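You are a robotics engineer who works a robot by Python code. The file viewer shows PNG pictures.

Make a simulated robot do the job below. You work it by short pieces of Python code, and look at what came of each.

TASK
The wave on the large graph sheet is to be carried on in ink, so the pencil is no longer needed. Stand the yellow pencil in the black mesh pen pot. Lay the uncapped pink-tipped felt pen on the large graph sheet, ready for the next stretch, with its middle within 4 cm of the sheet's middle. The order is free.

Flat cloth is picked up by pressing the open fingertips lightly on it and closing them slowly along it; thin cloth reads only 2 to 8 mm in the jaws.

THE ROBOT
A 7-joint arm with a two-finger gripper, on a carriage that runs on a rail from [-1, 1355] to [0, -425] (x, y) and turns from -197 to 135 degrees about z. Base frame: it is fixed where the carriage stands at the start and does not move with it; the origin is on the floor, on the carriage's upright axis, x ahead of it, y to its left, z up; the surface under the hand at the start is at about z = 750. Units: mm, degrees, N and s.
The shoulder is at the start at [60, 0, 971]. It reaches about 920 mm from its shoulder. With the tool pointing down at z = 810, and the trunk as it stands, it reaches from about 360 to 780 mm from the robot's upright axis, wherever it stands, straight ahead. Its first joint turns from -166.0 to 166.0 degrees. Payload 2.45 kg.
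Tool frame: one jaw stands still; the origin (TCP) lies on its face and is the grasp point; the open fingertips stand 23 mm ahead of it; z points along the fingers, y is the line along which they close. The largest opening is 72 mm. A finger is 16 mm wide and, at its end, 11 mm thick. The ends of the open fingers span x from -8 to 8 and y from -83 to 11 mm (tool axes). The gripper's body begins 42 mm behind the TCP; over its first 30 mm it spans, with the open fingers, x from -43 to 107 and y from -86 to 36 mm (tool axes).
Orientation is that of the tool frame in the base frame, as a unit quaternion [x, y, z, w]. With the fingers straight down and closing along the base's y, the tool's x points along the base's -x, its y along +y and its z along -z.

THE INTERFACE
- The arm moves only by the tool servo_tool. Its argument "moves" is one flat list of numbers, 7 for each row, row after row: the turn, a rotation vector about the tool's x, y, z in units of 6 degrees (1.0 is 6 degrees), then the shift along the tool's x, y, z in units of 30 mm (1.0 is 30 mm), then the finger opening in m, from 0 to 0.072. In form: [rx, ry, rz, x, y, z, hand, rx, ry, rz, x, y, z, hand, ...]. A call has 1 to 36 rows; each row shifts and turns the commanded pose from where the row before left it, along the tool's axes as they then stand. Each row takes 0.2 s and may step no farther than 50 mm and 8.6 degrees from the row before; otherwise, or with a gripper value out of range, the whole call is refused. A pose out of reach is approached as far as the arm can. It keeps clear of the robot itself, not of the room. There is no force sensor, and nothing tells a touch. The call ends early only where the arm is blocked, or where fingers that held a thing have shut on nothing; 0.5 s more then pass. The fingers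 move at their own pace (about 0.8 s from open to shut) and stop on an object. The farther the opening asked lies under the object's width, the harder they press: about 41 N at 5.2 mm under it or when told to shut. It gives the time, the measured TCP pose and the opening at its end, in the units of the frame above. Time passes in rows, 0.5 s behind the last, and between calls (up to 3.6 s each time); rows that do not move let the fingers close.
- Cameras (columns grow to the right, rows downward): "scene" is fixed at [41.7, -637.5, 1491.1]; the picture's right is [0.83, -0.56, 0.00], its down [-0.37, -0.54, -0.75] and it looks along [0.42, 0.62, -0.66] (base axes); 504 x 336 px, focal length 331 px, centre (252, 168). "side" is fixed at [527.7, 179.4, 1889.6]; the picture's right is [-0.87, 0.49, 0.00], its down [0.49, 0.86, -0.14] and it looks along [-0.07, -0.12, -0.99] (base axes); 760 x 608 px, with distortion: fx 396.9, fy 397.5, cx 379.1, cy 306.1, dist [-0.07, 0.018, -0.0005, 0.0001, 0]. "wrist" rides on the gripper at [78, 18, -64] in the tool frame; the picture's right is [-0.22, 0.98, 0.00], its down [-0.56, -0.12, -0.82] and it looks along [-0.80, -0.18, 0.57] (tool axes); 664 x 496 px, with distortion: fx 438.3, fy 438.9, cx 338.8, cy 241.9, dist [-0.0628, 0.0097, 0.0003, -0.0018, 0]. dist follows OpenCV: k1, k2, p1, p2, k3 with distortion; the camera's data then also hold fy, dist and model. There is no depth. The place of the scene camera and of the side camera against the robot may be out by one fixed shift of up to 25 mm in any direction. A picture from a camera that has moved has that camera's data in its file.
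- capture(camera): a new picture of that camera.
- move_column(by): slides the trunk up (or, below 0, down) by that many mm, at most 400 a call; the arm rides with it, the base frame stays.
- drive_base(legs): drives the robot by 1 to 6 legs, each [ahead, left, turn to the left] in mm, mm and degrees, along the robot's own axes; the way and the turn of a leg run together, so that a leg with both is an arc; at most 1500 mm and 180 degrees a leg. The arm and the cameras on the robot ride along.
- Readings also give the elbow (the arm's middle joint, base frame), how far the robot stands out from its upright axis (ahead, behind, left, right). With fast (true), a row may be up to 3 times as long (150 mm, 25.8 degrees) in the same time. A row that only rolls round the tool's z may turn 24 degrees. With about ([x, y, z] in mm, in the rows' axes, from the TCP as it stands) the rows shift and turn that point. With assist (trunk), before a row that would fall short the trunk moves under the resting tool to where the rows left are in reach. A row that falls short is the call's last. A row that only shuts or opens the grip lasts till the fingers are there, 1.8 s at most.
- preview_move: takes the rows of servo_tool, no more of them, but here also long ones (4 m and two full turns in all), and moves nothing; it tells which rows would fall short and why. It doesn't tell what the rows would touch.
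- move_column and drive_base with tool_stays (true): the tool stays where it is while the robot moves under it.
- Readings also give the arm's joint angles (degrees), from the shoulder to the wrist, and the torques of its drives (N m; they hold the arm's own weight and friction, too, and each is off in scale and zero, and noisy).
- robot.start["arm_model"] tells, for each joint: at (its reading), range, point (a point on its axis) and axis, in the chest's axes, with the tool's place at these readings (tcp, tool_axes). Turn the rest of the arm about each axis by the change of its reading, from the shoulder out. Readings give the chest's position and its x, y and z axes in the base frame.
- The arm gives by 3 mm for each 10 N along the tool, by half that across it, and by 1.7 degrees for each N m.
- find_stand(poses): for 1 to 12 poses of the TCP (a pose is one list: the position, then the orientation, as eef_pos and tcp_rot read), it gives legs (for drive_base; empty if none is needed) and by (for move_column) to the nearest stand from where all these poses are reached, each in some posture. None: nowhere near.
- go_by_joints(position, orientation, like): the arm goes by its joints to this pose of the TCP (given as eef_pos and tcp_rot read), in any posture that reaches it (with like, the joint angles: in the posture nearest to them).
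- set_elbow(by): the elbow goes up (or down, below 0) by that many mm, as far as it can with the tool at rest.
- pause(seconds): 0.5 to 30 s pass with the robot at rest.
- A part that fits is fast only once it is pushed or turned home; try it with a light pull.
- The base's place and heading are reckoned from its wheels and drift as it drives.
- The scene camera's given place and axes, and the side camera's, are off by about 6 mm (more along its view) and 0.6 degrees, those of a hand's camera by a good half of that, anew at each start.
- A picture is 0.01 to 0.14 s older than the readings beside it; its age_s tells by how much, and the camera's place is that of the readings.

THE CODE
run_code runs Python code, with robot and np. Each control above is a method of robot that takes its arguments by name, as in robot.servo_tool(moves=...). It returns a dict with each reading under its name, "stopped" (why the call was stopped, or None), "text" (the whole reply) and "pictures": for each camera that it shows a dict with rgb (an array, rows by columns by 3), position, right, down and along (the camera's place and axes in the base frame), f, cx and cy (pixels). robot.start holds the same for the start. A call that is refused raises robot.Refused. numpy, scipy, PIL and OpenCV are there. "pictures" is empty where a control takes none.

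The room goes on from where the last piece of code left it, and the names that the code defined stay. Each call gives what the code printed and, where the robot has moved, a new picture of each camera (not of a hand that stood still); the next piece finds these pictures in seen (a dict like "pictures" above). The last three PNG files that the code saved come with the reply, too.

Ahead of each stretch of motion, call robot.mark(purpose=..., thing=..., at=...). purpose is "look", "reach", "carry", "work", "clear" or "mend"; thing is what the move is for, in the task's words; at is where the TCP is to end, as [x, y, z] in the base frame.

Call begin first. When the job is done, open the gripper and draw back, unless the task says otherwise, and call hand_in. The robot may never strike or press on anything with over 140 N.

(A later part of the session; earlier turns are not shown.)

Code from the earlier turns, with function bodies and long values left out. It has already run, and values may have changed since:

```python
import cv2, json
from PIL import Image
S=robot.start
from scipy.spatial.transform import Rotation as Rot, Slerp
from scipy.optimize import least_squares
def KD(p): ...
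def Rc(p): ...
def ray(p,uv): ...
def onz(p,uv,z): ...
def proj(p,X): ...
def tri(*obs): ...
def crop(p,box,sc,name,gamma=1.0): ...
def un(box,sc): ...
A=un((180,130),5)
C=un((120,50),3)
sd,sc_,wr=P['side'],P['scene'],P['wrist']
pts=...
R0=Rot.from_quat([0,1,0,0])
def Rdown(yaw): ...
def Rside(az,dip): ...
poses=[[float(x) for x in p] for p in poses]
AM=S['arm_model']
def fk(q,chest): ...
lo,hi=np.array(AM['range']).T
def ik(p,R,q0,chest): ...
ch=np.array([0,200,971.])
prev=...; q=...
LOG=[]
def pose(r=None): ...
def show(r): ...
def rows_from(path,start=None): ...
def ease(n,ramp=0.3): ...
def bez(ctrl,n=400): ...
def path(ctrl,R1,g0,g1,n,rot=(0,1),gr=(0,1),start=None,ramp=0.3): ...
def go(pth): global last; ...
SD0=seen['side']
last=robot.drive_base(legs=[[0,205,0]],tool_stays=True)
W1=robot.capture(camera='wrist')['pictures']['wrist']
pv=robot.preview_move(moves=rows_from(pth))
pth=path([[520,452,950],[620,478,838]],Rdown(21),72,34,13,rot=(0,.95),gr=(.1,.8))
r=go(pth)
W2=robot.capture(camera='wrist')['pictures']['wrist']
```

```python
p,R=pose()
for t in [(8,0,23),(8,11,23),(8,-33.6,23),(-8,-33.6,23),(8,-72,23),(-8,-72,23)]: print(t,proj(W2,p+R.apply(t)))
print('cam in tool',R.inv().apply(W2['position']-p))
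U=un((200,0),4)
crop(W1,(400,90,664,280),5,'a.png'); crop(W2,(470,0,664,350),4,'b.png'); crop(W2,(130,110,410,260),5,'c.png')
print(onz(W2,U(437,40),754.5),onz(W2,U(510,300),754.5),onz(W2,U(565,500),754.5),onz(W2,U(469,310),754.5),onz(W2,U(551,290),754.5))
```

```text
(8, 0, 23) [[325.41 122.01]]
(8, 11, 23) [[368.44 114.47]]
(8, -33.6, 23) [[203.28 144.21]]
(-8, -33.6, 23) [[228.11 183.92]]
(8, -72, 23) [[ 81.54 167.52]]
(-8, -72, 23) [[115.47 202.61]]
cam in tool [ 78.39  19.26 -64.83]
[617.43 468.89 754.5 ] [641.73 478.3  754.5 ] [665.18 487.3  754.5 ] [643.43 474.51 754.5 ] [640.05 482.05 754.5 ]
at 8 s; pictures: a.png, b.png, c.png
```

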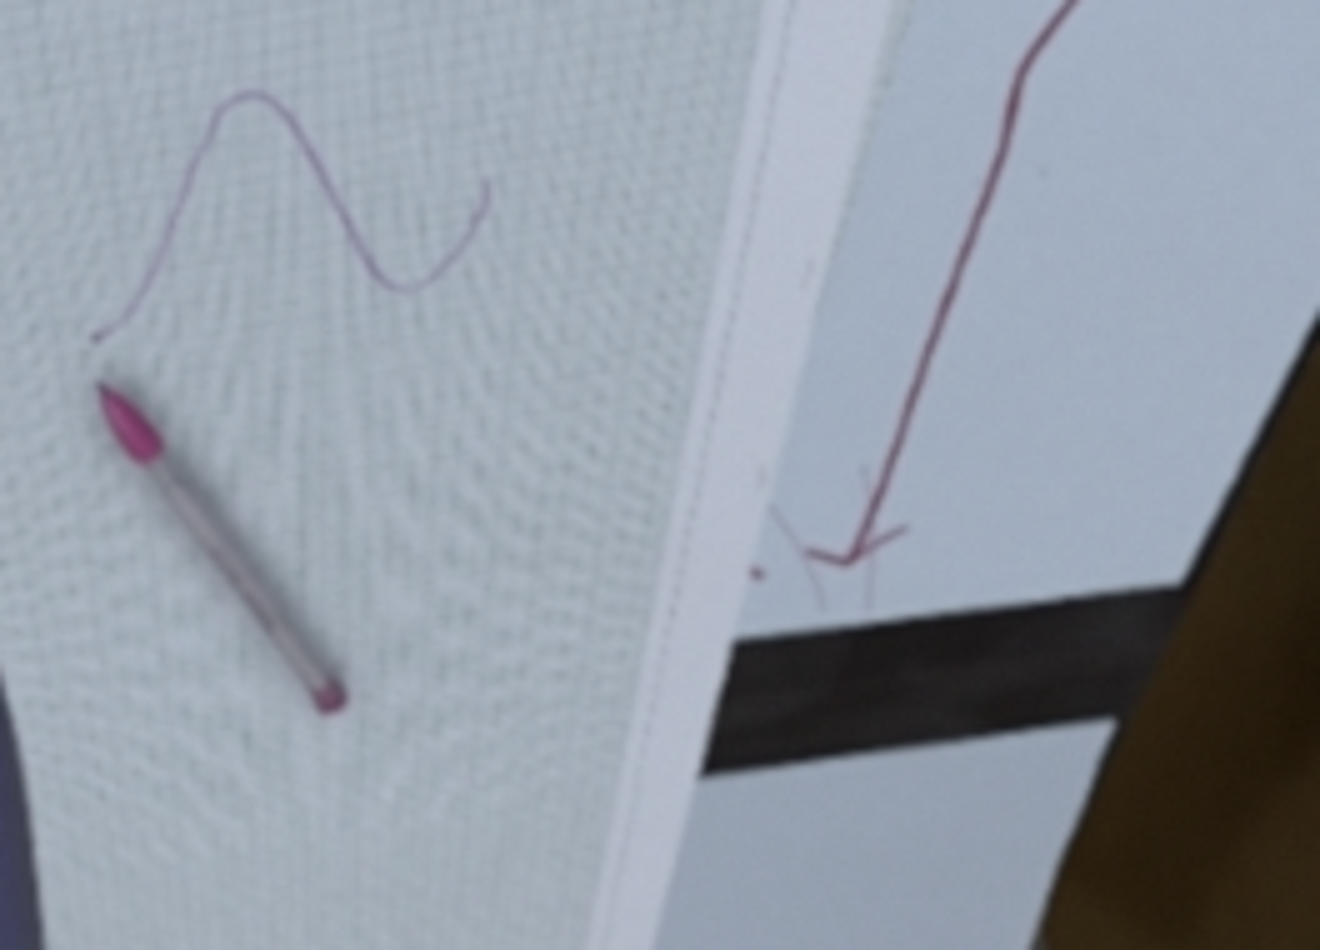

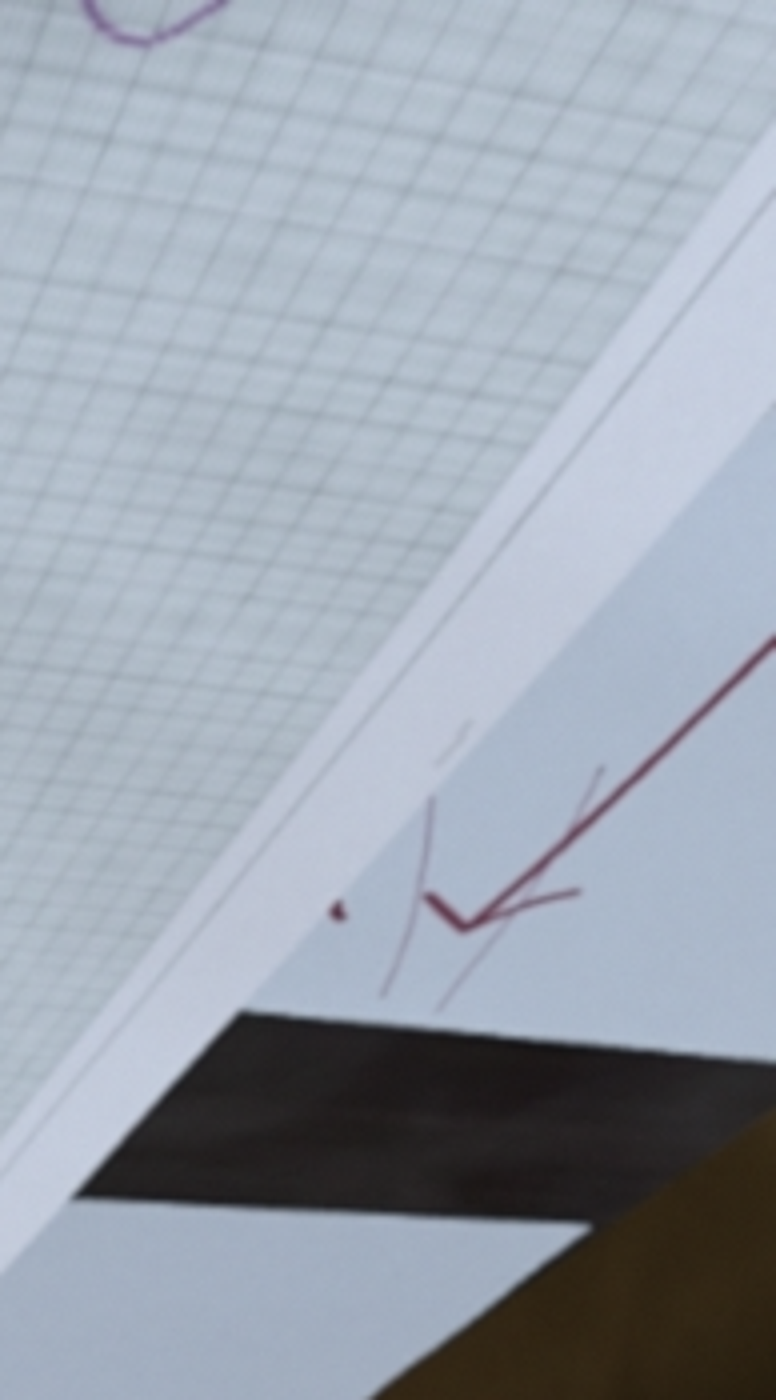

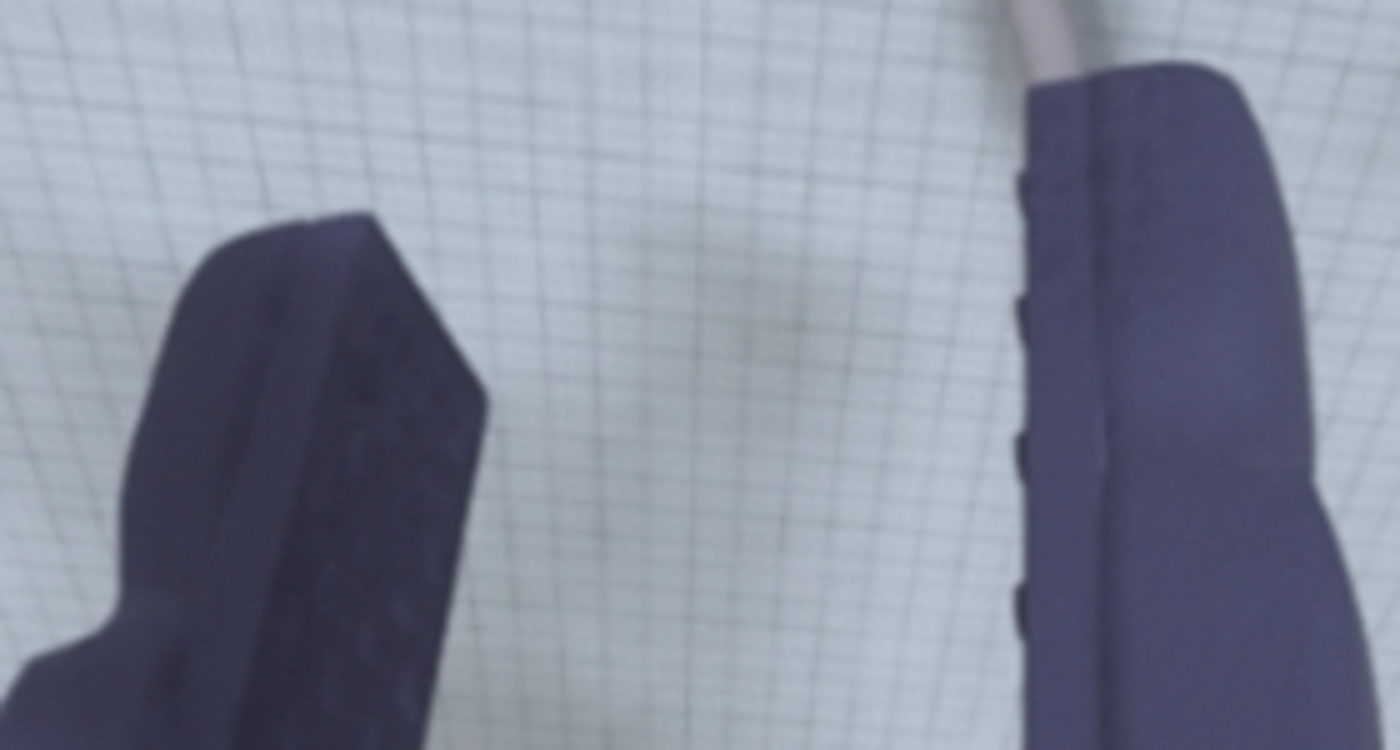

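```python
U1=un((400,90),5);U2=un((470,0),4);U3=un((130,110),5)
views={'W1':W1,'W2':W2}
# name: (height above table or None, {view:uv})
feat={'tip':(4.2,{'W1':U1(98,382),'W2':U(437,40)}),
'arrow':(0,{'W1':U1(849,564),'W2':U2(466,930)}),'arrL':(0,{'W1':U1(807,551),'W2':U2(427,894)}),'arrR':(0,{'W1':U1(907,528),'W2':U2(580,891)}),
'dot2':(0,{'W1':U1(757,573),'W2':U2(337,912)}),'c1':(0,{'W1':U1(733,641),'W2':U2(240,1011)}),'c2':(0,{'W1':U1(699,777),'W2':U2(72,1197)}),
'wave':(0,{'W1':U1(403,290),'W2':U2(137,43)})}
fing=[((8,0,23),1,U3(1028,87)),((8,-33.6,23),-1,U3(373,212)),((-8,-33.6,23),-1,U3(490,398)),((8,-72,23),-1,(81,175.5)),((-8,-72,23),-1,(115,209))]
Mc=Rot.from_matrix(R0.as_matrix().T@Rc(wr)).as_matrix(); Tc=np.array([78,17.6,-64.])
def corr(p,x,e=np.zeros(6)):
    q=dict(p);M=Rot.from_rotvec(np.radians(e[3:])).as_matrix()@Rc(p); q['position']=p['position']+M@x[:3]+e[:3]; M=M@Rot.from_rotvec(np.radians(x[3:6])).as_matrix()
    q['right'],q['down'],q['along']=M.T; return q
toolcam=dict(wr); toolcam['position']=Tc; toolcam['right'],toolcam['down'],toolcam['along']=Mc.T
def bundle():
    vn=list(views);fn=list(feat)
    X0=[tri(*[(views[v],uv) for v,uv in feat[k][1].items()])[0] for k in fn]
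    x0=np.r_[np.zeros(6),750,0.8,np.zeros(6*len(vn)),np.ravel(X0)]
    def f(x):
        E=x[8:8+6*len(vn)].reshape(-1,6);X=x[8+6*len(vn):].reshape(-1,3)
        V={v:corr(views[v],x,E[i]) for i,v in enumerate(vn)}
        r=[x[:3]/2.5,x[3:6]/0.3,[(x[6]-750)/4,(x[7]-.8)/.7],(E[:,:3]/0.7).ravel(),(E[:,3:]/0.1).ravel()]
        for i,k in enumerate(fn):
            h,ob=feat[k]
            if h is not None: r.append([(X[i,2]-x[6]-h)/0.4])
            for v,uv in ob.items(): r.append((proj(V[v],X[i])[0]-uv)/0.6)
        tc=corr(toolcam,x)
        for t,s,uv in fing: r.append((proj(tc,np.array(t)+[0,s*x[7],0])[0]-uv)/1.5)
        return np.concatenate(r)
    s=least_squares(f,x0); cov=np.linalg.inv(s.jac.T@s.jac); x=s.x
    print('mount',x[:6],'z',x[6],'pad',x[7],'sd',np.sqrt(np.diag(cov))[:8],'cost',s.cost,len(s.fun))
    E=x[8:8+6*len(vn)].reshape(-1,6);X=x[8+6*len(vn):].reshape(-1,3)
    print(E)
    return x[:6],x[6],{v:corr(views[v],x,E[i]) for i,v in enumerate(vn)},dict(zip(fn,X))
for k,(h,ob) in feat.items(): print(k,*tri(*[(views[v],uv) for v,uv in ob.items()]))
mx,zt,V,X=bundle(); print(X)
zz=zt+4.2
tip=X['tip'];end=onz(V['W1'],U1(334,706),zz);print(tip,end,(tip+end)/2,np.degrees(np.arctan2(*(end-tip)[1::-1])),np.linalg.norm(end-tip))
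print(onz(V['W2'],U(510,300),zz),onz(V['W2'],U(565,500),zz))
print('corners',onz(V['W1'],(255,345),zt),onz(V['W1'],(520,319),zt))
```

```text
tip [618.77 468.62 751.86] [0.3, 0.3]
arrow [720.72 642.38 752.73] [1.2, 1.2]
arrL [713.88 631.51 752.42] [1.3, 1.3]
arrR [709.71 653.71 752.61] [1.2, 1.2]
dot2 [720.05 620.82 752.31] [1.3, 1.3]
c1 [744.25 618.12 754.05] [1.1, 1.1]
c2 [804.91 617.72 754.75] [1.2, 1.2]
wave [606.73 533.99 752.41] [1.9, 1.9]
mount [-0.44 -1.76 -0.63 -0.23  0.2   0.21] z 752.6673314199678 pad 1.126601528790427 sd [0.5  0.56 1.09 0.2  0.17 0.21 1.71 0.31] cost 6.590084605299568 70
[[ 0.04  0.14  0.13  0.02 -0.02 -0.02]
 [-0.04 -0.14 -0.21  0.01 -0.01  0.03]]
{'tip': array([614.71, 469.07, 756.87]), 'arrow': array([721.88, 644.52, 752.65]), 'arrL': array([714.65, 633.27, 752.62]), 'arrR': array([710.55, 655.77, 752.65]), 'dot2': array([720.72, 622.41, 752.6 ]), 'c1': array([747.2 , 621.08, 752.69]), 'c2': array([810.53, 621.46, 752.67]), 'wave': array([606.19, 535.4 , 752.83])}
[614.71 469.07 756.87] [746.57 520.4  756.87] [680.64 494.74 756.87] 21.271983465171402 141.50484862940118
[638.54 478.22 756.87] [661.57 487.06 756.87]
corners [1057.59  105.41  752.67] [1058.38  622.34  752.67]
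at 8 s; pictures: none, as the robot has not moved
```

```python
r=go(path([[668,497,815],[678.8,501.6,792]],Rdown(21.2),34,28,5))
W3=robot.capture(camera='wrist')['pictures']['wrist']
crop(W3,(180,0,460,280),4,'a.png');crop(W3,(470,100,664,400),4,'b.png')
```

```text
stopped None
t 9.2
eef_pos [678.0, 500.5, 790.1]
tcp_rot [-0.184, 0.983, 0.0, 0.004]
finger_gap 27.8
joint angles [-26.4, 65.6, -0.7, 54.8, -18.5, 69.5, -14.9]
joint torques [0.82, -29.88, -1.31, -7.45, -0.07, 0.3, -0.05]
elbow [407.8, 372.7, 1104.1]
robot x, y, heading [-1.2, 205.2, -0.6]
chest position [-0.0, 203.9, 970.6]
at 9 s; pictures: scene, wrist, side, a.png, b.png
```

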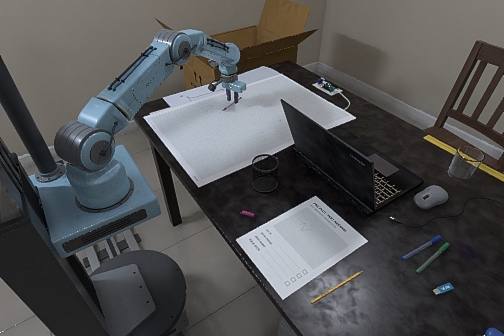

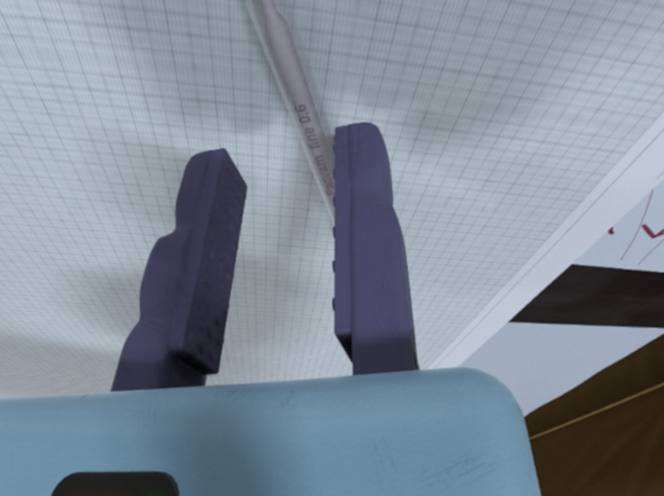

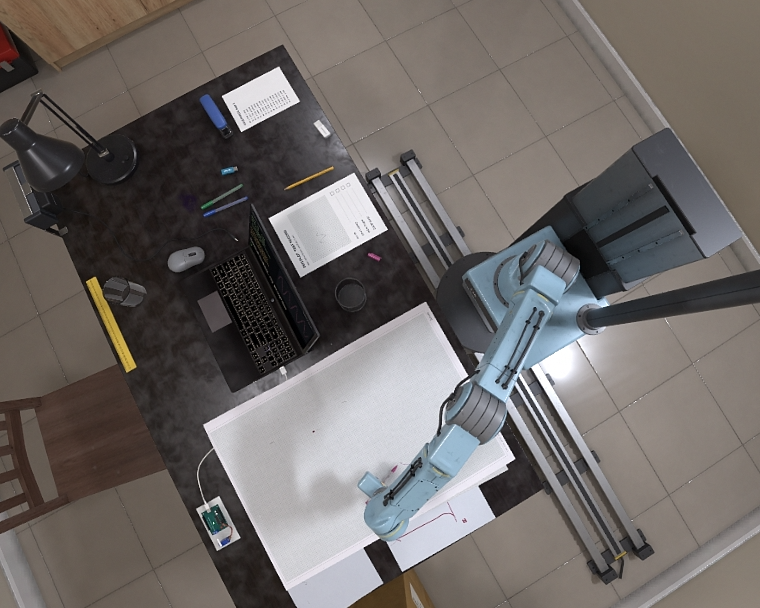

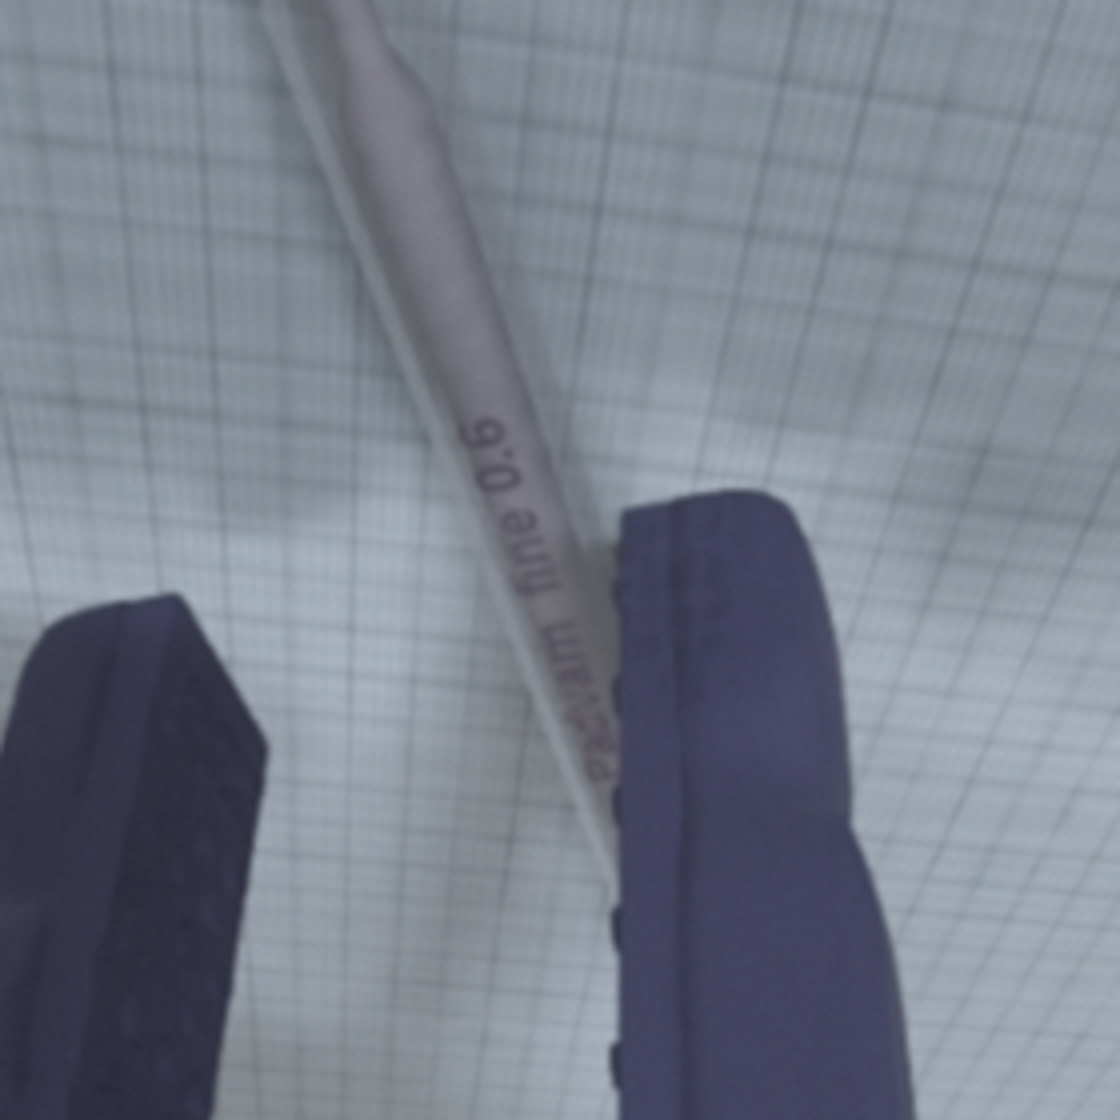

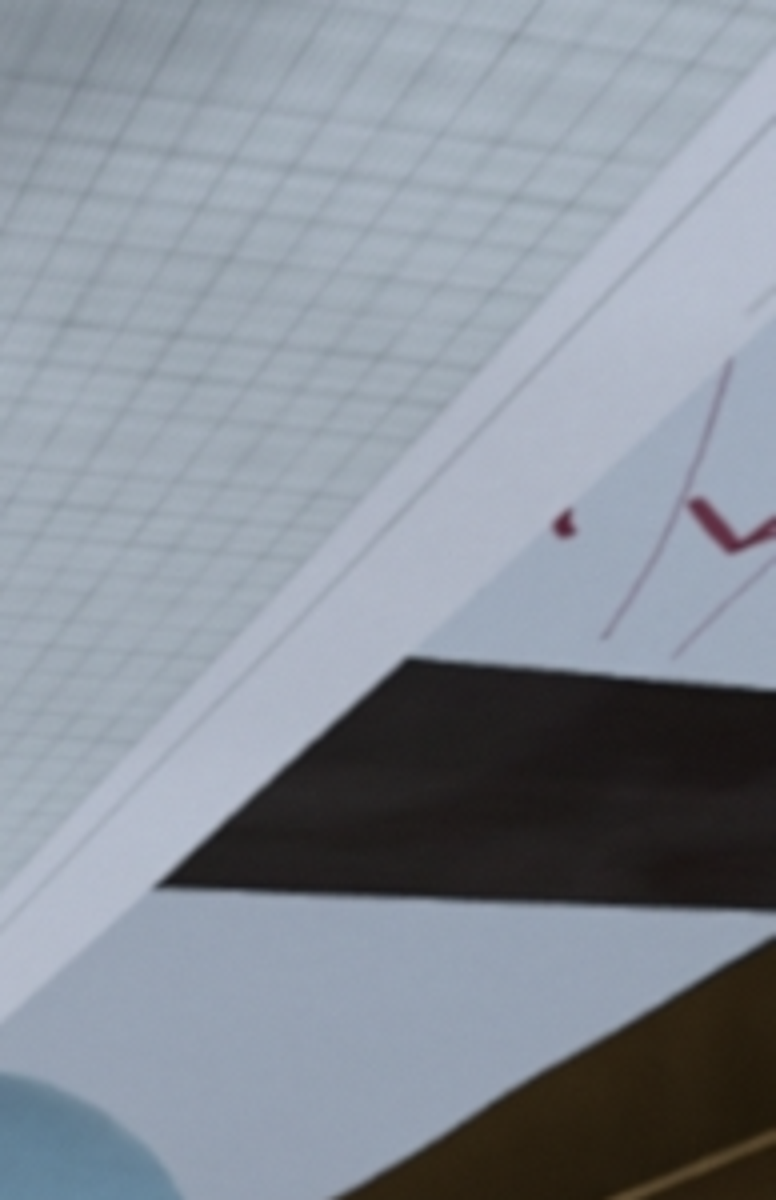

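```python
U4=un((470,100),4);U5=un((180,0),4)
views['W3']=W3
for k,uv in {'arrow':(734,549),'arrL':(691,500),'dot2':(565,526),'c1':(407,657),'c2':(153,886)}.items(): feat[k][1]['W3']=U4(*uv)
fing+=[((8,-27.8,23),-1,U5(178,594)),((-8,-27.8,23),-1,U5(269,745))]
mx,zt,V,X=bundle()
def rect(p,x0,x1,y0,y1,z,res=0.1):
    xs=np.arange(x0,x1,res);ys=np.arange(y0,y1,res);G=np.stack(np.meshgrid(xs,ys,indexing='ij'),-1).reshape(-1,2)
    uv=proj(p,np.c_[G,np.full(len(G),z)]).reshape(len(xs),len(ys),2).astype(np.float32)
    return cv2.remap(p['rgb'],uv[...,0],uv[...,1],cv2.INTER_CUBIC)
from scipy.ndimage import gaussian_filter1d
def period(im,ax,res=0.1):
    s=im.astype(float).mean(2).mean(ax); s=(s-gaussian_filter1d(s,25))*np.hanning(len(s)); t=np.arange(len(s))*res
    Ps=np.arange(4,6.5,.002); a=[abs((s*np.exp(2j*np.pi*t/P_)).sum())+abs((s*np.exp(4j*np.pi*t/P_)).sum()) for P_ in Ps]; return Ps[np.argmax(a)]
for v,box in [('W3',(655,700,525,565)),('W3',(690,730,425,455)),('W2',(630,700,520,580)),('W2',(660,720,380,430))]:
    im=rect(V[v],*box,zt); print(v,period(im,1),period(im,0),'cam h',V[v]['position'][2]-zt)
p,R=pose()
for uv in [(390,140),(490,400),(262,10),(436,450),(610,890),(575,440)]:
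    Xp=onz(V['W3'],U5(*uv),zt+4.2); print(uv,Xp,R.inv().apply(Xp-p))
print(fk(last['joint angles'],np.array(last['chest position']))[0],p, R.inv().apply(W3['position']-p))
```

```text
mount [-0.32 -1.6  -0.64 -0.17  0.14  0.22] z 751.7293076581908 pad 1.1325981702727081 sd [0.44 0.51 0.97 0.18 0.16 0.21 1.38 0.26] cost 8.349193224021269 90
[[-0.01  0.1   0.1   0.01 -0.01 -0.03]
 [ 0.05 -0.44 -0.54 -0.03 -0.    0.01]
 [-0.04  0.33  0.39  0.04 -0.01  0.02]]
W3 5.495999999999835 5.055999999999884 cam h 102.70128036099993
W3 5.4939999999998355 4.955999999999895 cam h 102.70128036099993
W2 5.019999999999888 5.021999999999887 cam h 150.38750371779827
W2 5.055999999999884 4.9759999999998925 cam h 150.38750371779827
(390, 140) [655.29 483.24 755.93] [27.69 -7.82 33.97]
(490, 400) [673.21 490.73 755.93] [ 8.27 -7.33 34.12]
(262, 10) [648.45 475.82 755.93] [ 36.74 -12.27  33.9 ]
(436, 450) [677.99 487.36 755.93] [  5.03 -12.19  34.15]
(610, 890) [726.83 506.51 755.93] [-47.43 -12.01  34.56]
(575, 440) [675.71 496.85 755.93] [ 3.72 -2.53 34.15]
[675.92 505.38 790.83] [678.  500.5 790.1] [ 78.15  17.77 -65.54]
at 9 s; pictures: none, as the robot has not moved
```

```python
Rp=Rdown(21.3); G=np.array([678.5,500.2,775.5])
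pth=path([G],Rp,28,24,3)+[(G,Rp,18),(G,Rp,12),(G,Rp,5),(G,Rp,5)]
r=go(pth)
```

```text
stopped None
t 11.9
eef_pos [677.6, 499.2, 776.0]
tcp_rot [-0.184, 0.983, 0.0, -0.001]
finger_gap 8.2
joint angles [-26.1, 67.0, -0.5, 54.4, -18.2, 68.9, -14.9]
joint torques [0.89, -30.28, -1.2, -7.39, 0.0, 0.32, -0.05]
elbow [410.0, 372.0, 1093.4]
robot x, y, heading [-1.2, 205.2, -0.6]
chest position [-0.1, 203.9, 970.6]
at 12 s; pictures: scene, wrist, side
```

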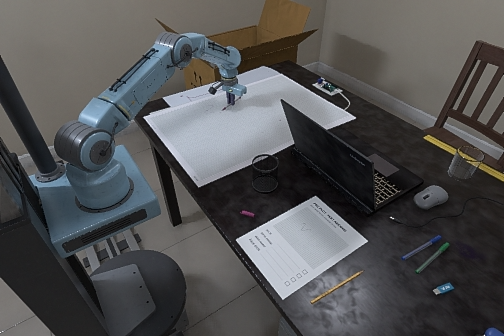

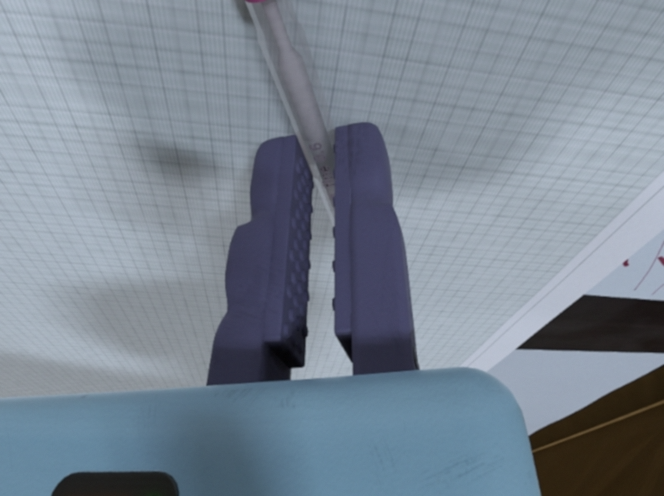

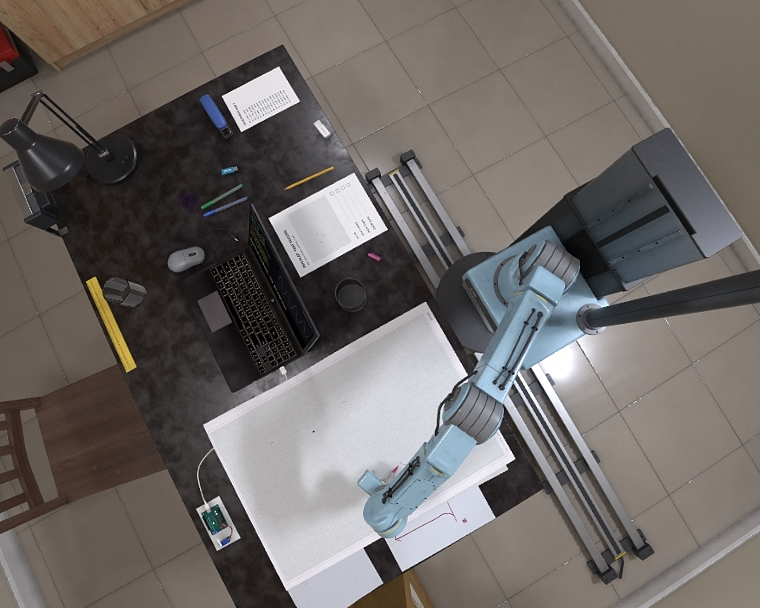

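```python
Q=np.array([683,369,775.8])
robot.mark(purpose='carry',thing='pink-tipped felt pen',at=Q.tolist())
p,R=pose()
r=go(path([p+[0,0,40],(p+Q)/2+[0,0,45],Q+[0,0,40],Q],R,5,5,11,ramp=0.45))
```

```text
stopped None
t 14.6
eef_pos [682.9, 369.1, 777.4]
tcp_rot [-0.184, 0.983, -0.001, -0.003]
finger_gap 8.2
joint angles [-15.2, 60.6, 0.3, 69.2, -16.4, 59.1, -21.6]
joint torques [0.79, -28.62, -1.07, -6.89, -0.02, 0.24, -0.02]
elbow [417.4, 299.6, 1137.5]
robot x, y, heading [-1.2, 205.2, -0.6]
chest position [-0.1, 203.9, 970.6]
at 15 s; pictures: scene, wrist, side
```

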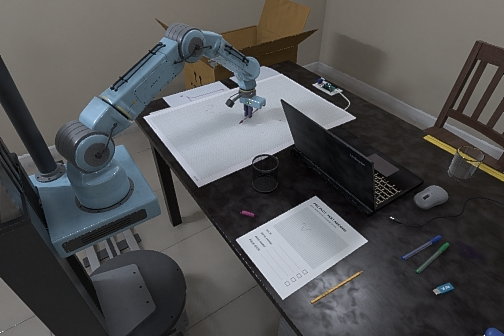

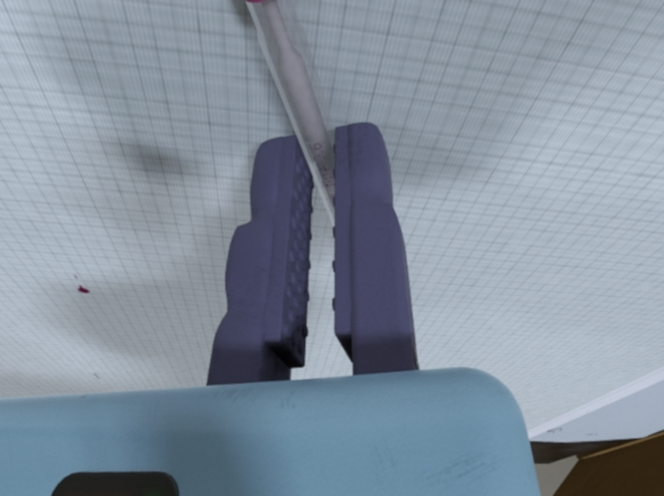

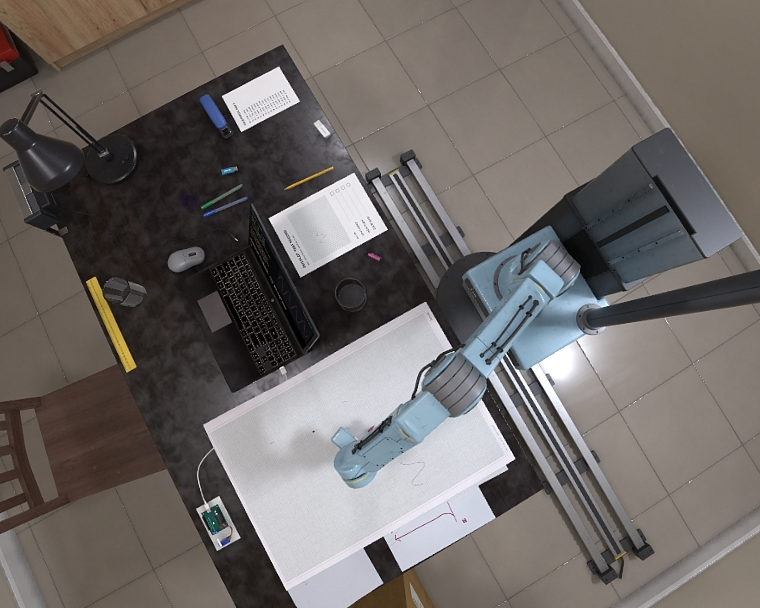

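```python
for r in LOG: print(r['eef_pos'],fk(r['joint angles'],np.array(r['chest position']))[0])
W5=seen['wrist']; c5=corr(W5,mx); print(W5['position'])
for box in [(660,705,395,435),(695,735,295,325),(690,760,410,450)]:
    im=rect(c5,*box,zt); print(period(im,1),period(im,0))
Image.fromarray(rect(c5,640,780,290,450,zt,0.2)).save('a.png')
p,R=pose()
p1=p+R.apply([0,0,0.8]); p2=p1+R.apply([0,2.5,0])
rel=[(p1,R,5),(p1,R,14),(p1+R.apply([0,1,0]),R,20),(p2+[0,0,1],R,24),(p2+[0,0,8],R,26),(p2+[0,0,24],R,28)]
st=(rel[-1][0],R)
PG=np.array([354,-352,845.])
trav=path([st[0]+[0,0,150],[430,250,990],[380,-50,1000],[345,-290,950],PG],Rdown(-4),28,34,27,start=st,ramp=0.2,rot=(.1,.9))
print(np.array([t[0] for t in trav]))
print(robot.preview_move(moves=rows_from(rel+trav))['text'])
```

```text
[622.0, 478.1, 838.6] [619.37 483.13 837.68]
[678.0, 500.5, 790.1] [675.92 505.38 790.83]
[677.6, 499.2, 776.0] [675.86 503.44 776.16]
[682.9, 369.1, 777.4] [681.78 373.97 776.84]
[604.5 358.9 840.3]
5.36599999999985 4.901999999999901
4.843999999999907 4.883999999999903
4.941999999999896 4.917999999999899
[[ 681.71  371.29  808.49]
 [ 679.5   370.14  823.76]
 [ 672.36  366.06  845.27]
 [ 657.47  356.45  870.2 ]
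 [ 634.27  339.09  895.07]
 [ 607.52  315.75  915.49]
 [ 580.85  288.87  931.15]
 [ 555.2   259.28  943.26]
 [ 530.97  227.56  952.59]
 [ 508.36  194.1   959.64]
 [ 487.42  159.23  964.75]
 [ 468.16  123.19  968.16]
 [ 450.56   86.21  970.01]
 [ 434.55   48.47  970.41]
 [ 420.08   10.12  969.39]
 [ 407.09  -28.69  966.95]
 [ 395.51  -67.82  963.04]
 [ 385.28 -107.15  957.56]
 [ 376.36 -146.51  950.34]
 [ 368.73 -185.71  941.1 ]
 [ 362.4  -224.5   929.42]
 [ 357.45 -262.41  914.64]
 [ 354.26 -296.25  897.12]
 [ 352.95 -321.35  879.57]
 [ 352.92 -338.1   863.73]
 [ 353.5  -347.74  851.63]
 [ 354.   -352.    845.  ]]
every row is in reach
at 15 s; pictures: scene, wrist, side, a.png
```

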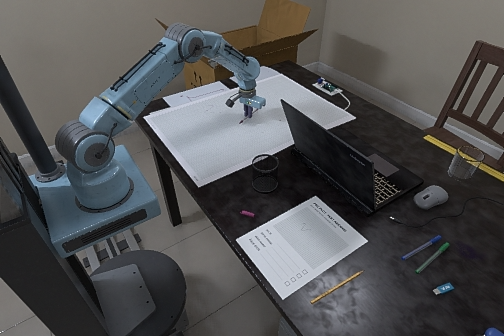

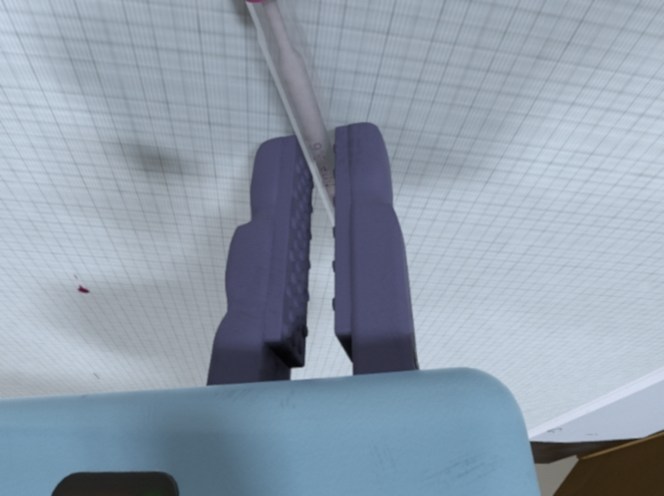

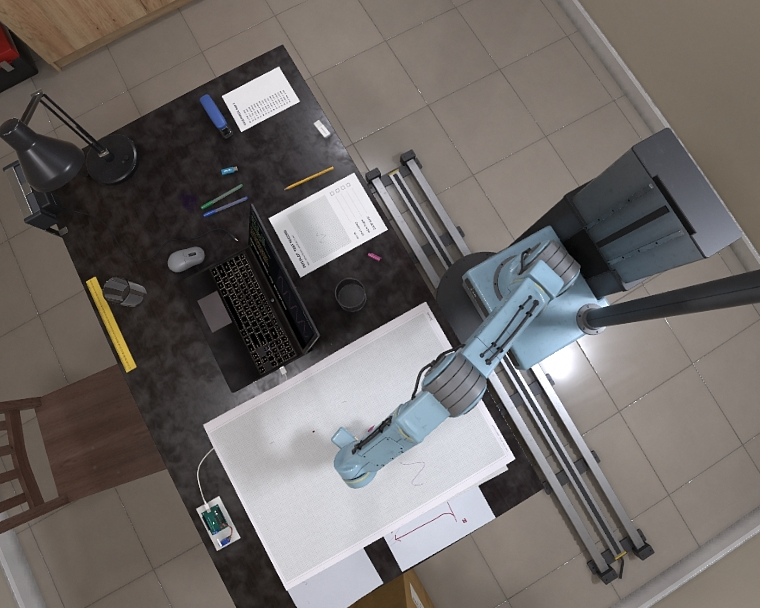

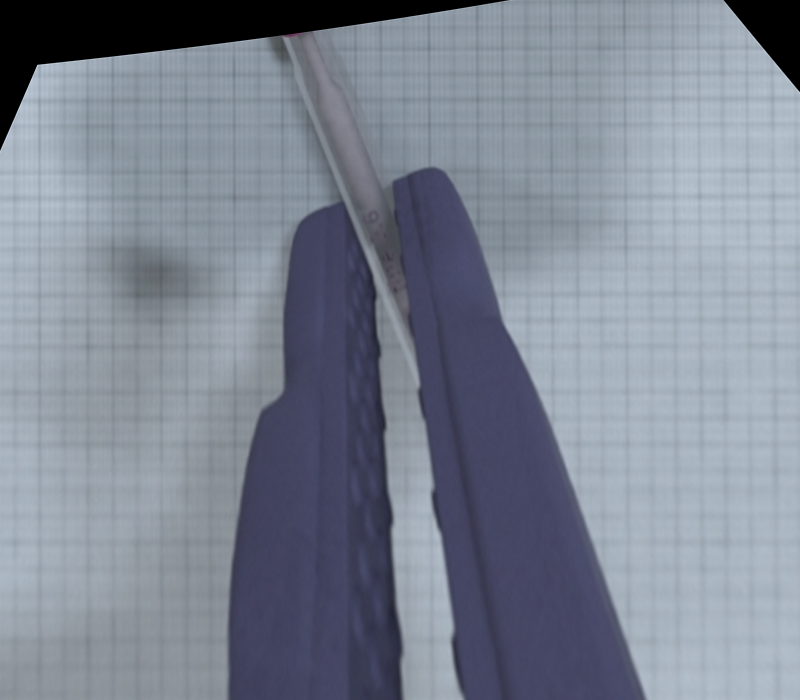

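```python
robot.mark(purpose='clear',thing='pink-tipped felt pen',at=rel[-1][0].round().tolist())
r=go(rel)
if r['stopped'] is None:
    robot.mark(purpose='reach',thing='yellow pencil',at=[390,-383,775])
    r=go(trav)
    W6=robot.capture(camera='wrist')['pictures']['wrist']
    crop(W6,(130,0,430,300),4,'a.png')
```

```text
stopped None
t 16.4
eef_pos [681.3, 372.2, 801.6]
tcp_rot [-0.183, 0.983, -0.001, -0.003]
finger_gap 28.3
joint angles [-15.5, 58.5, 0.2, 69.1, -17.1, 61.7, -22.2]
joint torques [0.79, -28.32, -1.19, -6.84, -0.11, 0.33, -0.07]
elbow [412.9, 296.9, 1150.3]
robot x, y, heading [-1.2, 205.2, -0.6]
chest position [-0.2, 203.9, 970.6]
stopped None
t 22.2
eef_pos [354.1, -349.8, 845.4]
tcp_rot [0.033, 0.999, 0.002, 0.001]
finger_gap 34.6
joint angles [55.0, 52.9, -12.4, 74.4, -4.7, 63.5, -83.9]
joint torques [1.24, -27.36, -2.89, -7.04, 0.06, 0.12, -0.04]
elbow [249.7, -85.5, 1186.0]
robot x, y, heading [-1.2, 205.2, -0.6]
chest position [-0.1, 204.0, 970.3]
at 22 s; pictures: scene, wrist, side, a.png
```

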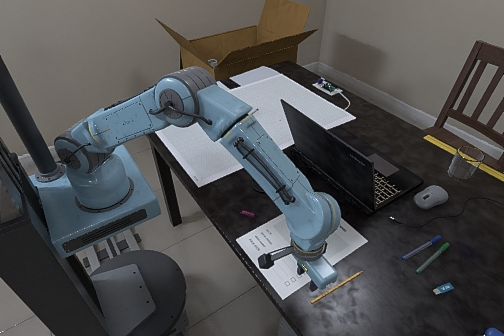

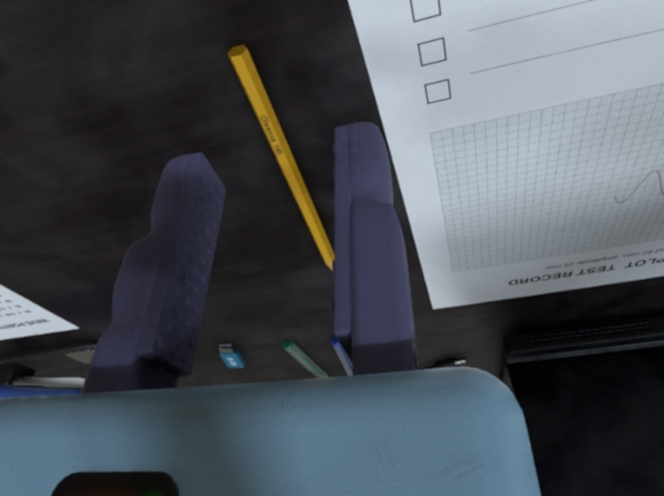

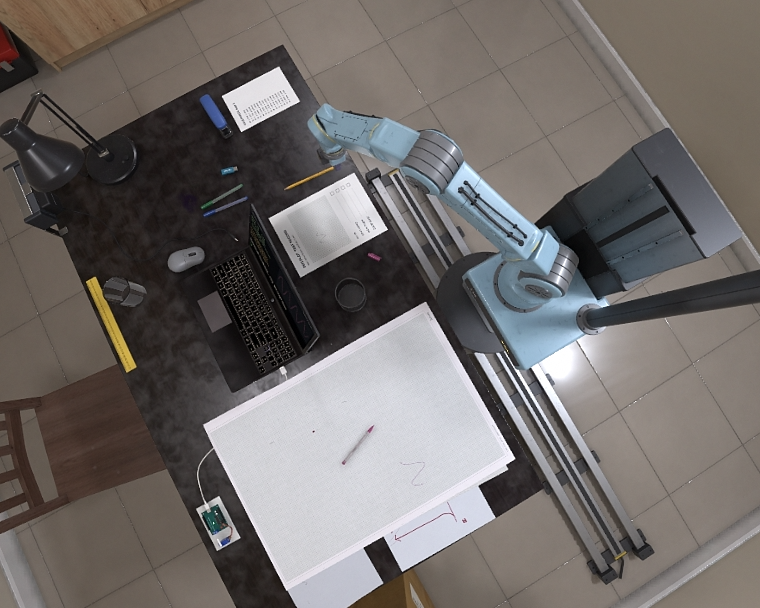

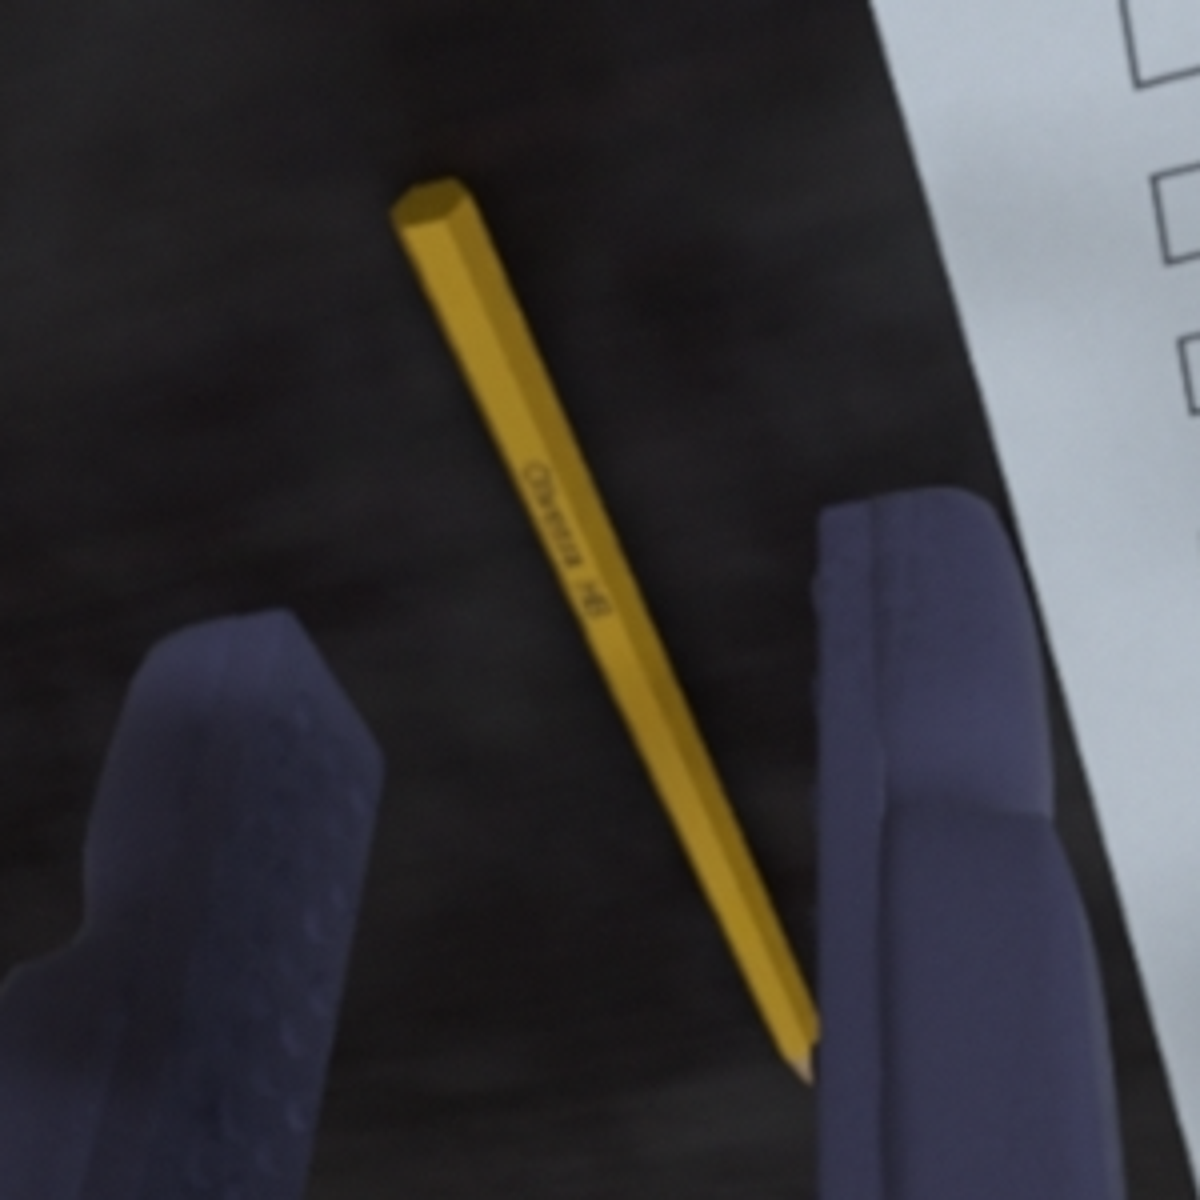

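```python
c6=corr(W6,mx);U6=un((130,0),4)
zp=750.5+3.6
e=onz(c6,U6(432,202),zp);t=onz(c6,U6(811,1088),zp);print(e,t,np.degrees(np.arctan2(*(t-e)[1::-1])),np.linalg.norm(t-e))
print('width',np.linalg.norm(onz(c6,U6(390,212),zp)-onz(c6,U6(472,194),zp)))
print('form4',onz(c6,(433,308.5),750.7))
s=seen['side'];a=onz(s,(374.5,425),756);b=onz(s,(342.5,464),756);print('pen',(a+b)/2, np.mean([onz(sd,pts[k][0],751) for k in('sheet1','sheet2','sheet3','sheet4')],0))
crop(SD0,(325,268,377,320),18,'a.png',0.55)
crop(W6,(400,0,664,320),4,'b.png')
```

```text
[ 353.72 -387.68  754.1 ] [ 518.69 -400.71  754.1 ] -4.515799072042525 165.48838266534466
width 8.240408380735389
form4 [ 603.5  -341.73  750.7 ]
pen [690.2 351.2 756. ] [690.62 347.47 751.  ]
at 22 s; pictures: a.png, b.png
```

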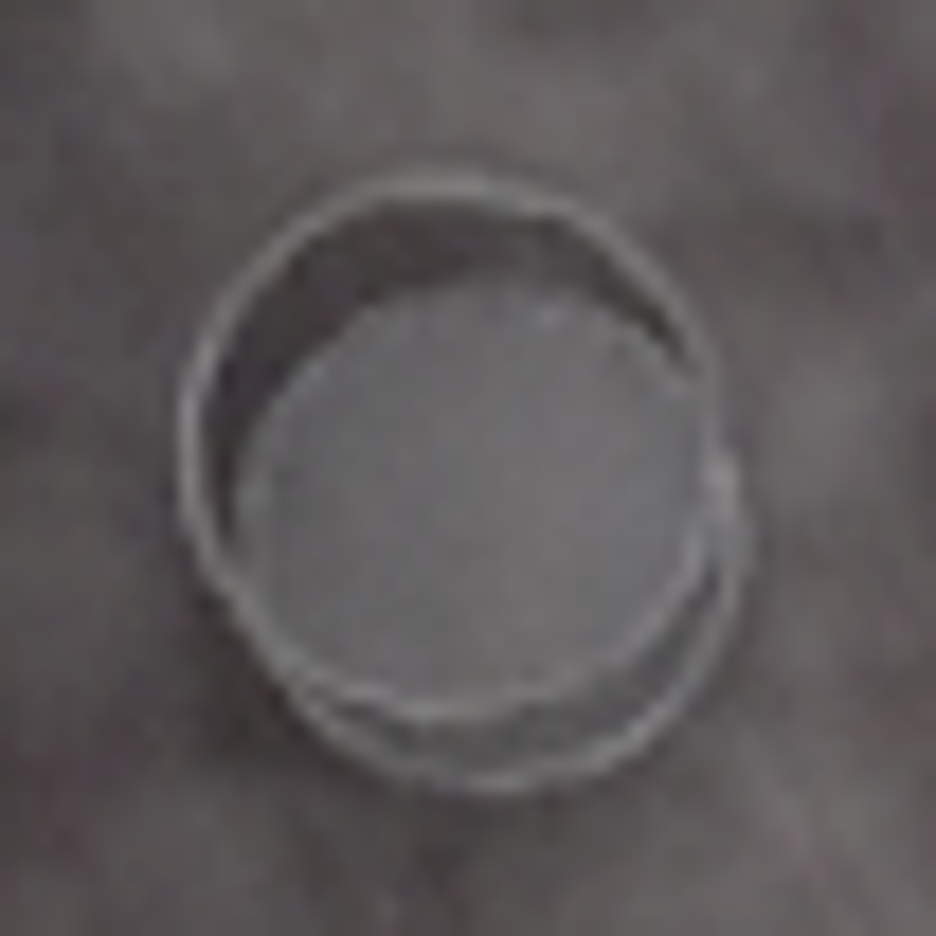

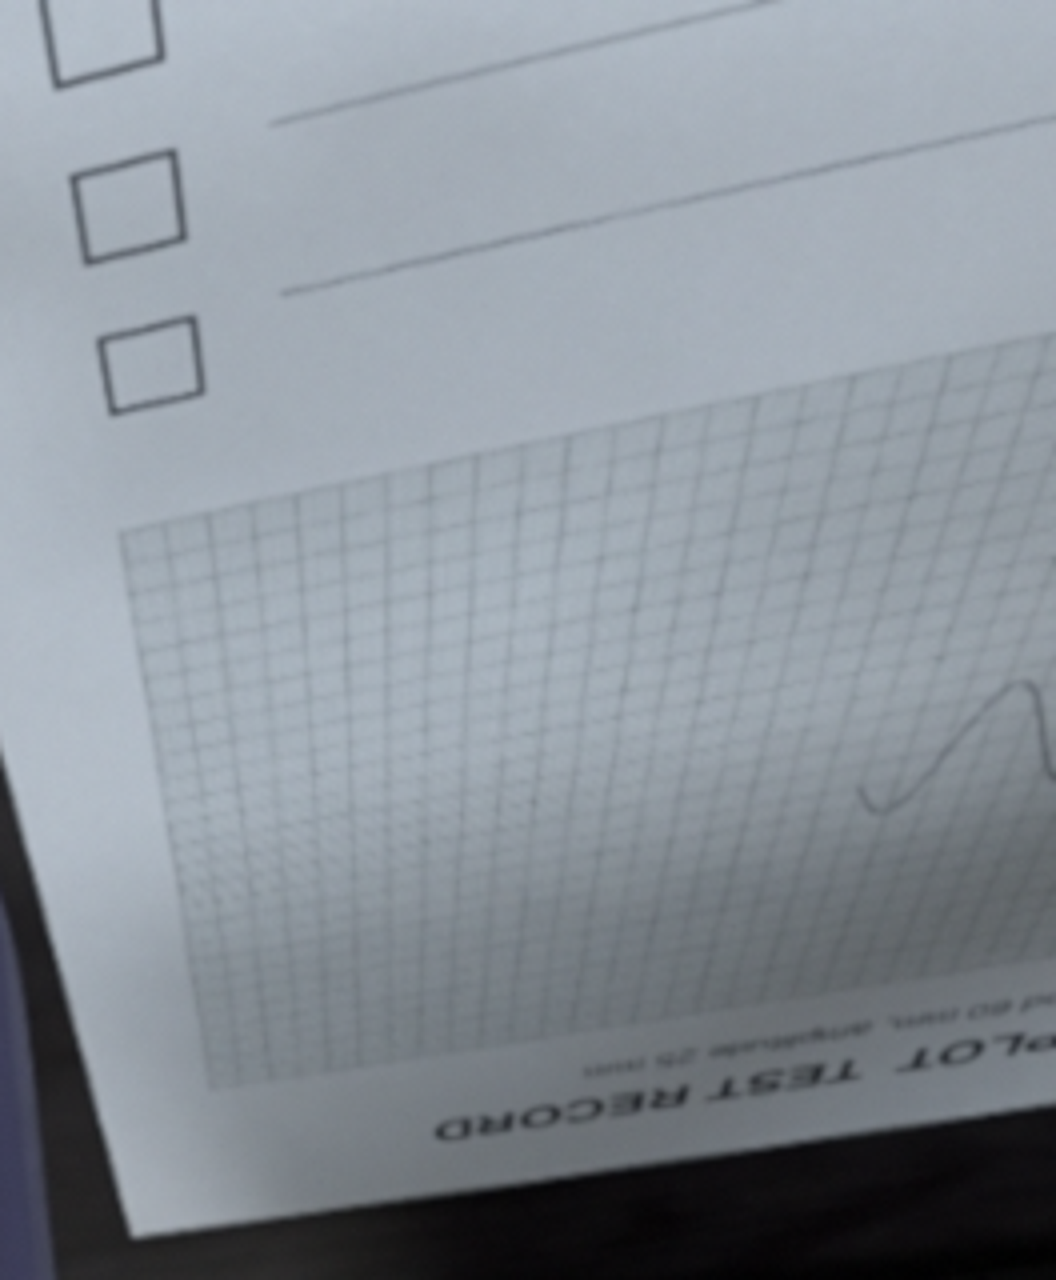

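```python
im=rect(c6,425,480,-320,-245,750.7); print(period(im,1),period(im,0))
U7=un((325,268),18)
print('pot',onz(SD0,U7(490,535),755),[onz(SD0,U7(452,447),z) for z in (840,850)],np.linalg.norm(onz(SD0,U7(187,447),845)-onz(SD0,U7(717,447),845)))
Rq=Rdown(-4.5); G2=np.array([382.2,-382.9,774.6])
r=go(path([[376,-378,825],G2+[0,0,35],G2+[0,0,20],G2],Rq,34,24,8,ramp=0.45))
W7=robot.capture(camera='wrist')['pictures']['wrist']
crop(W7,(180,0,460,280),4,'a.png',0.7)
```

```text
5.023999999999887 4.99999999999989
pot [506.41 -19.28 755.  ] [array([506.53, -18.81, 840.  ]), array([506.73, -16.92, 850.  ])] 78.72501691915456
stopped None
t 24.1
eef_pos [383.4, -382.9, 773.8]
tcp_rot [0.04, 0.999, -0.001, 0.001]
finger_gap 25.5
joint angles [55.4, 65.0, -11.9, 60.9, -4.5, 64.5, -81.3]
joint torques [1.49, -29.5, -2.73, -6.74, -0.08, 0.16, -0.01]
elbow [267.1, -118.1, 1105.7]
robot x, y, heading [-1.2, 205.2, -0.6]
chest position [-0.1, 203.9, 970.3]
at 24 s; pictures: scene, wrist, side, a.png
```

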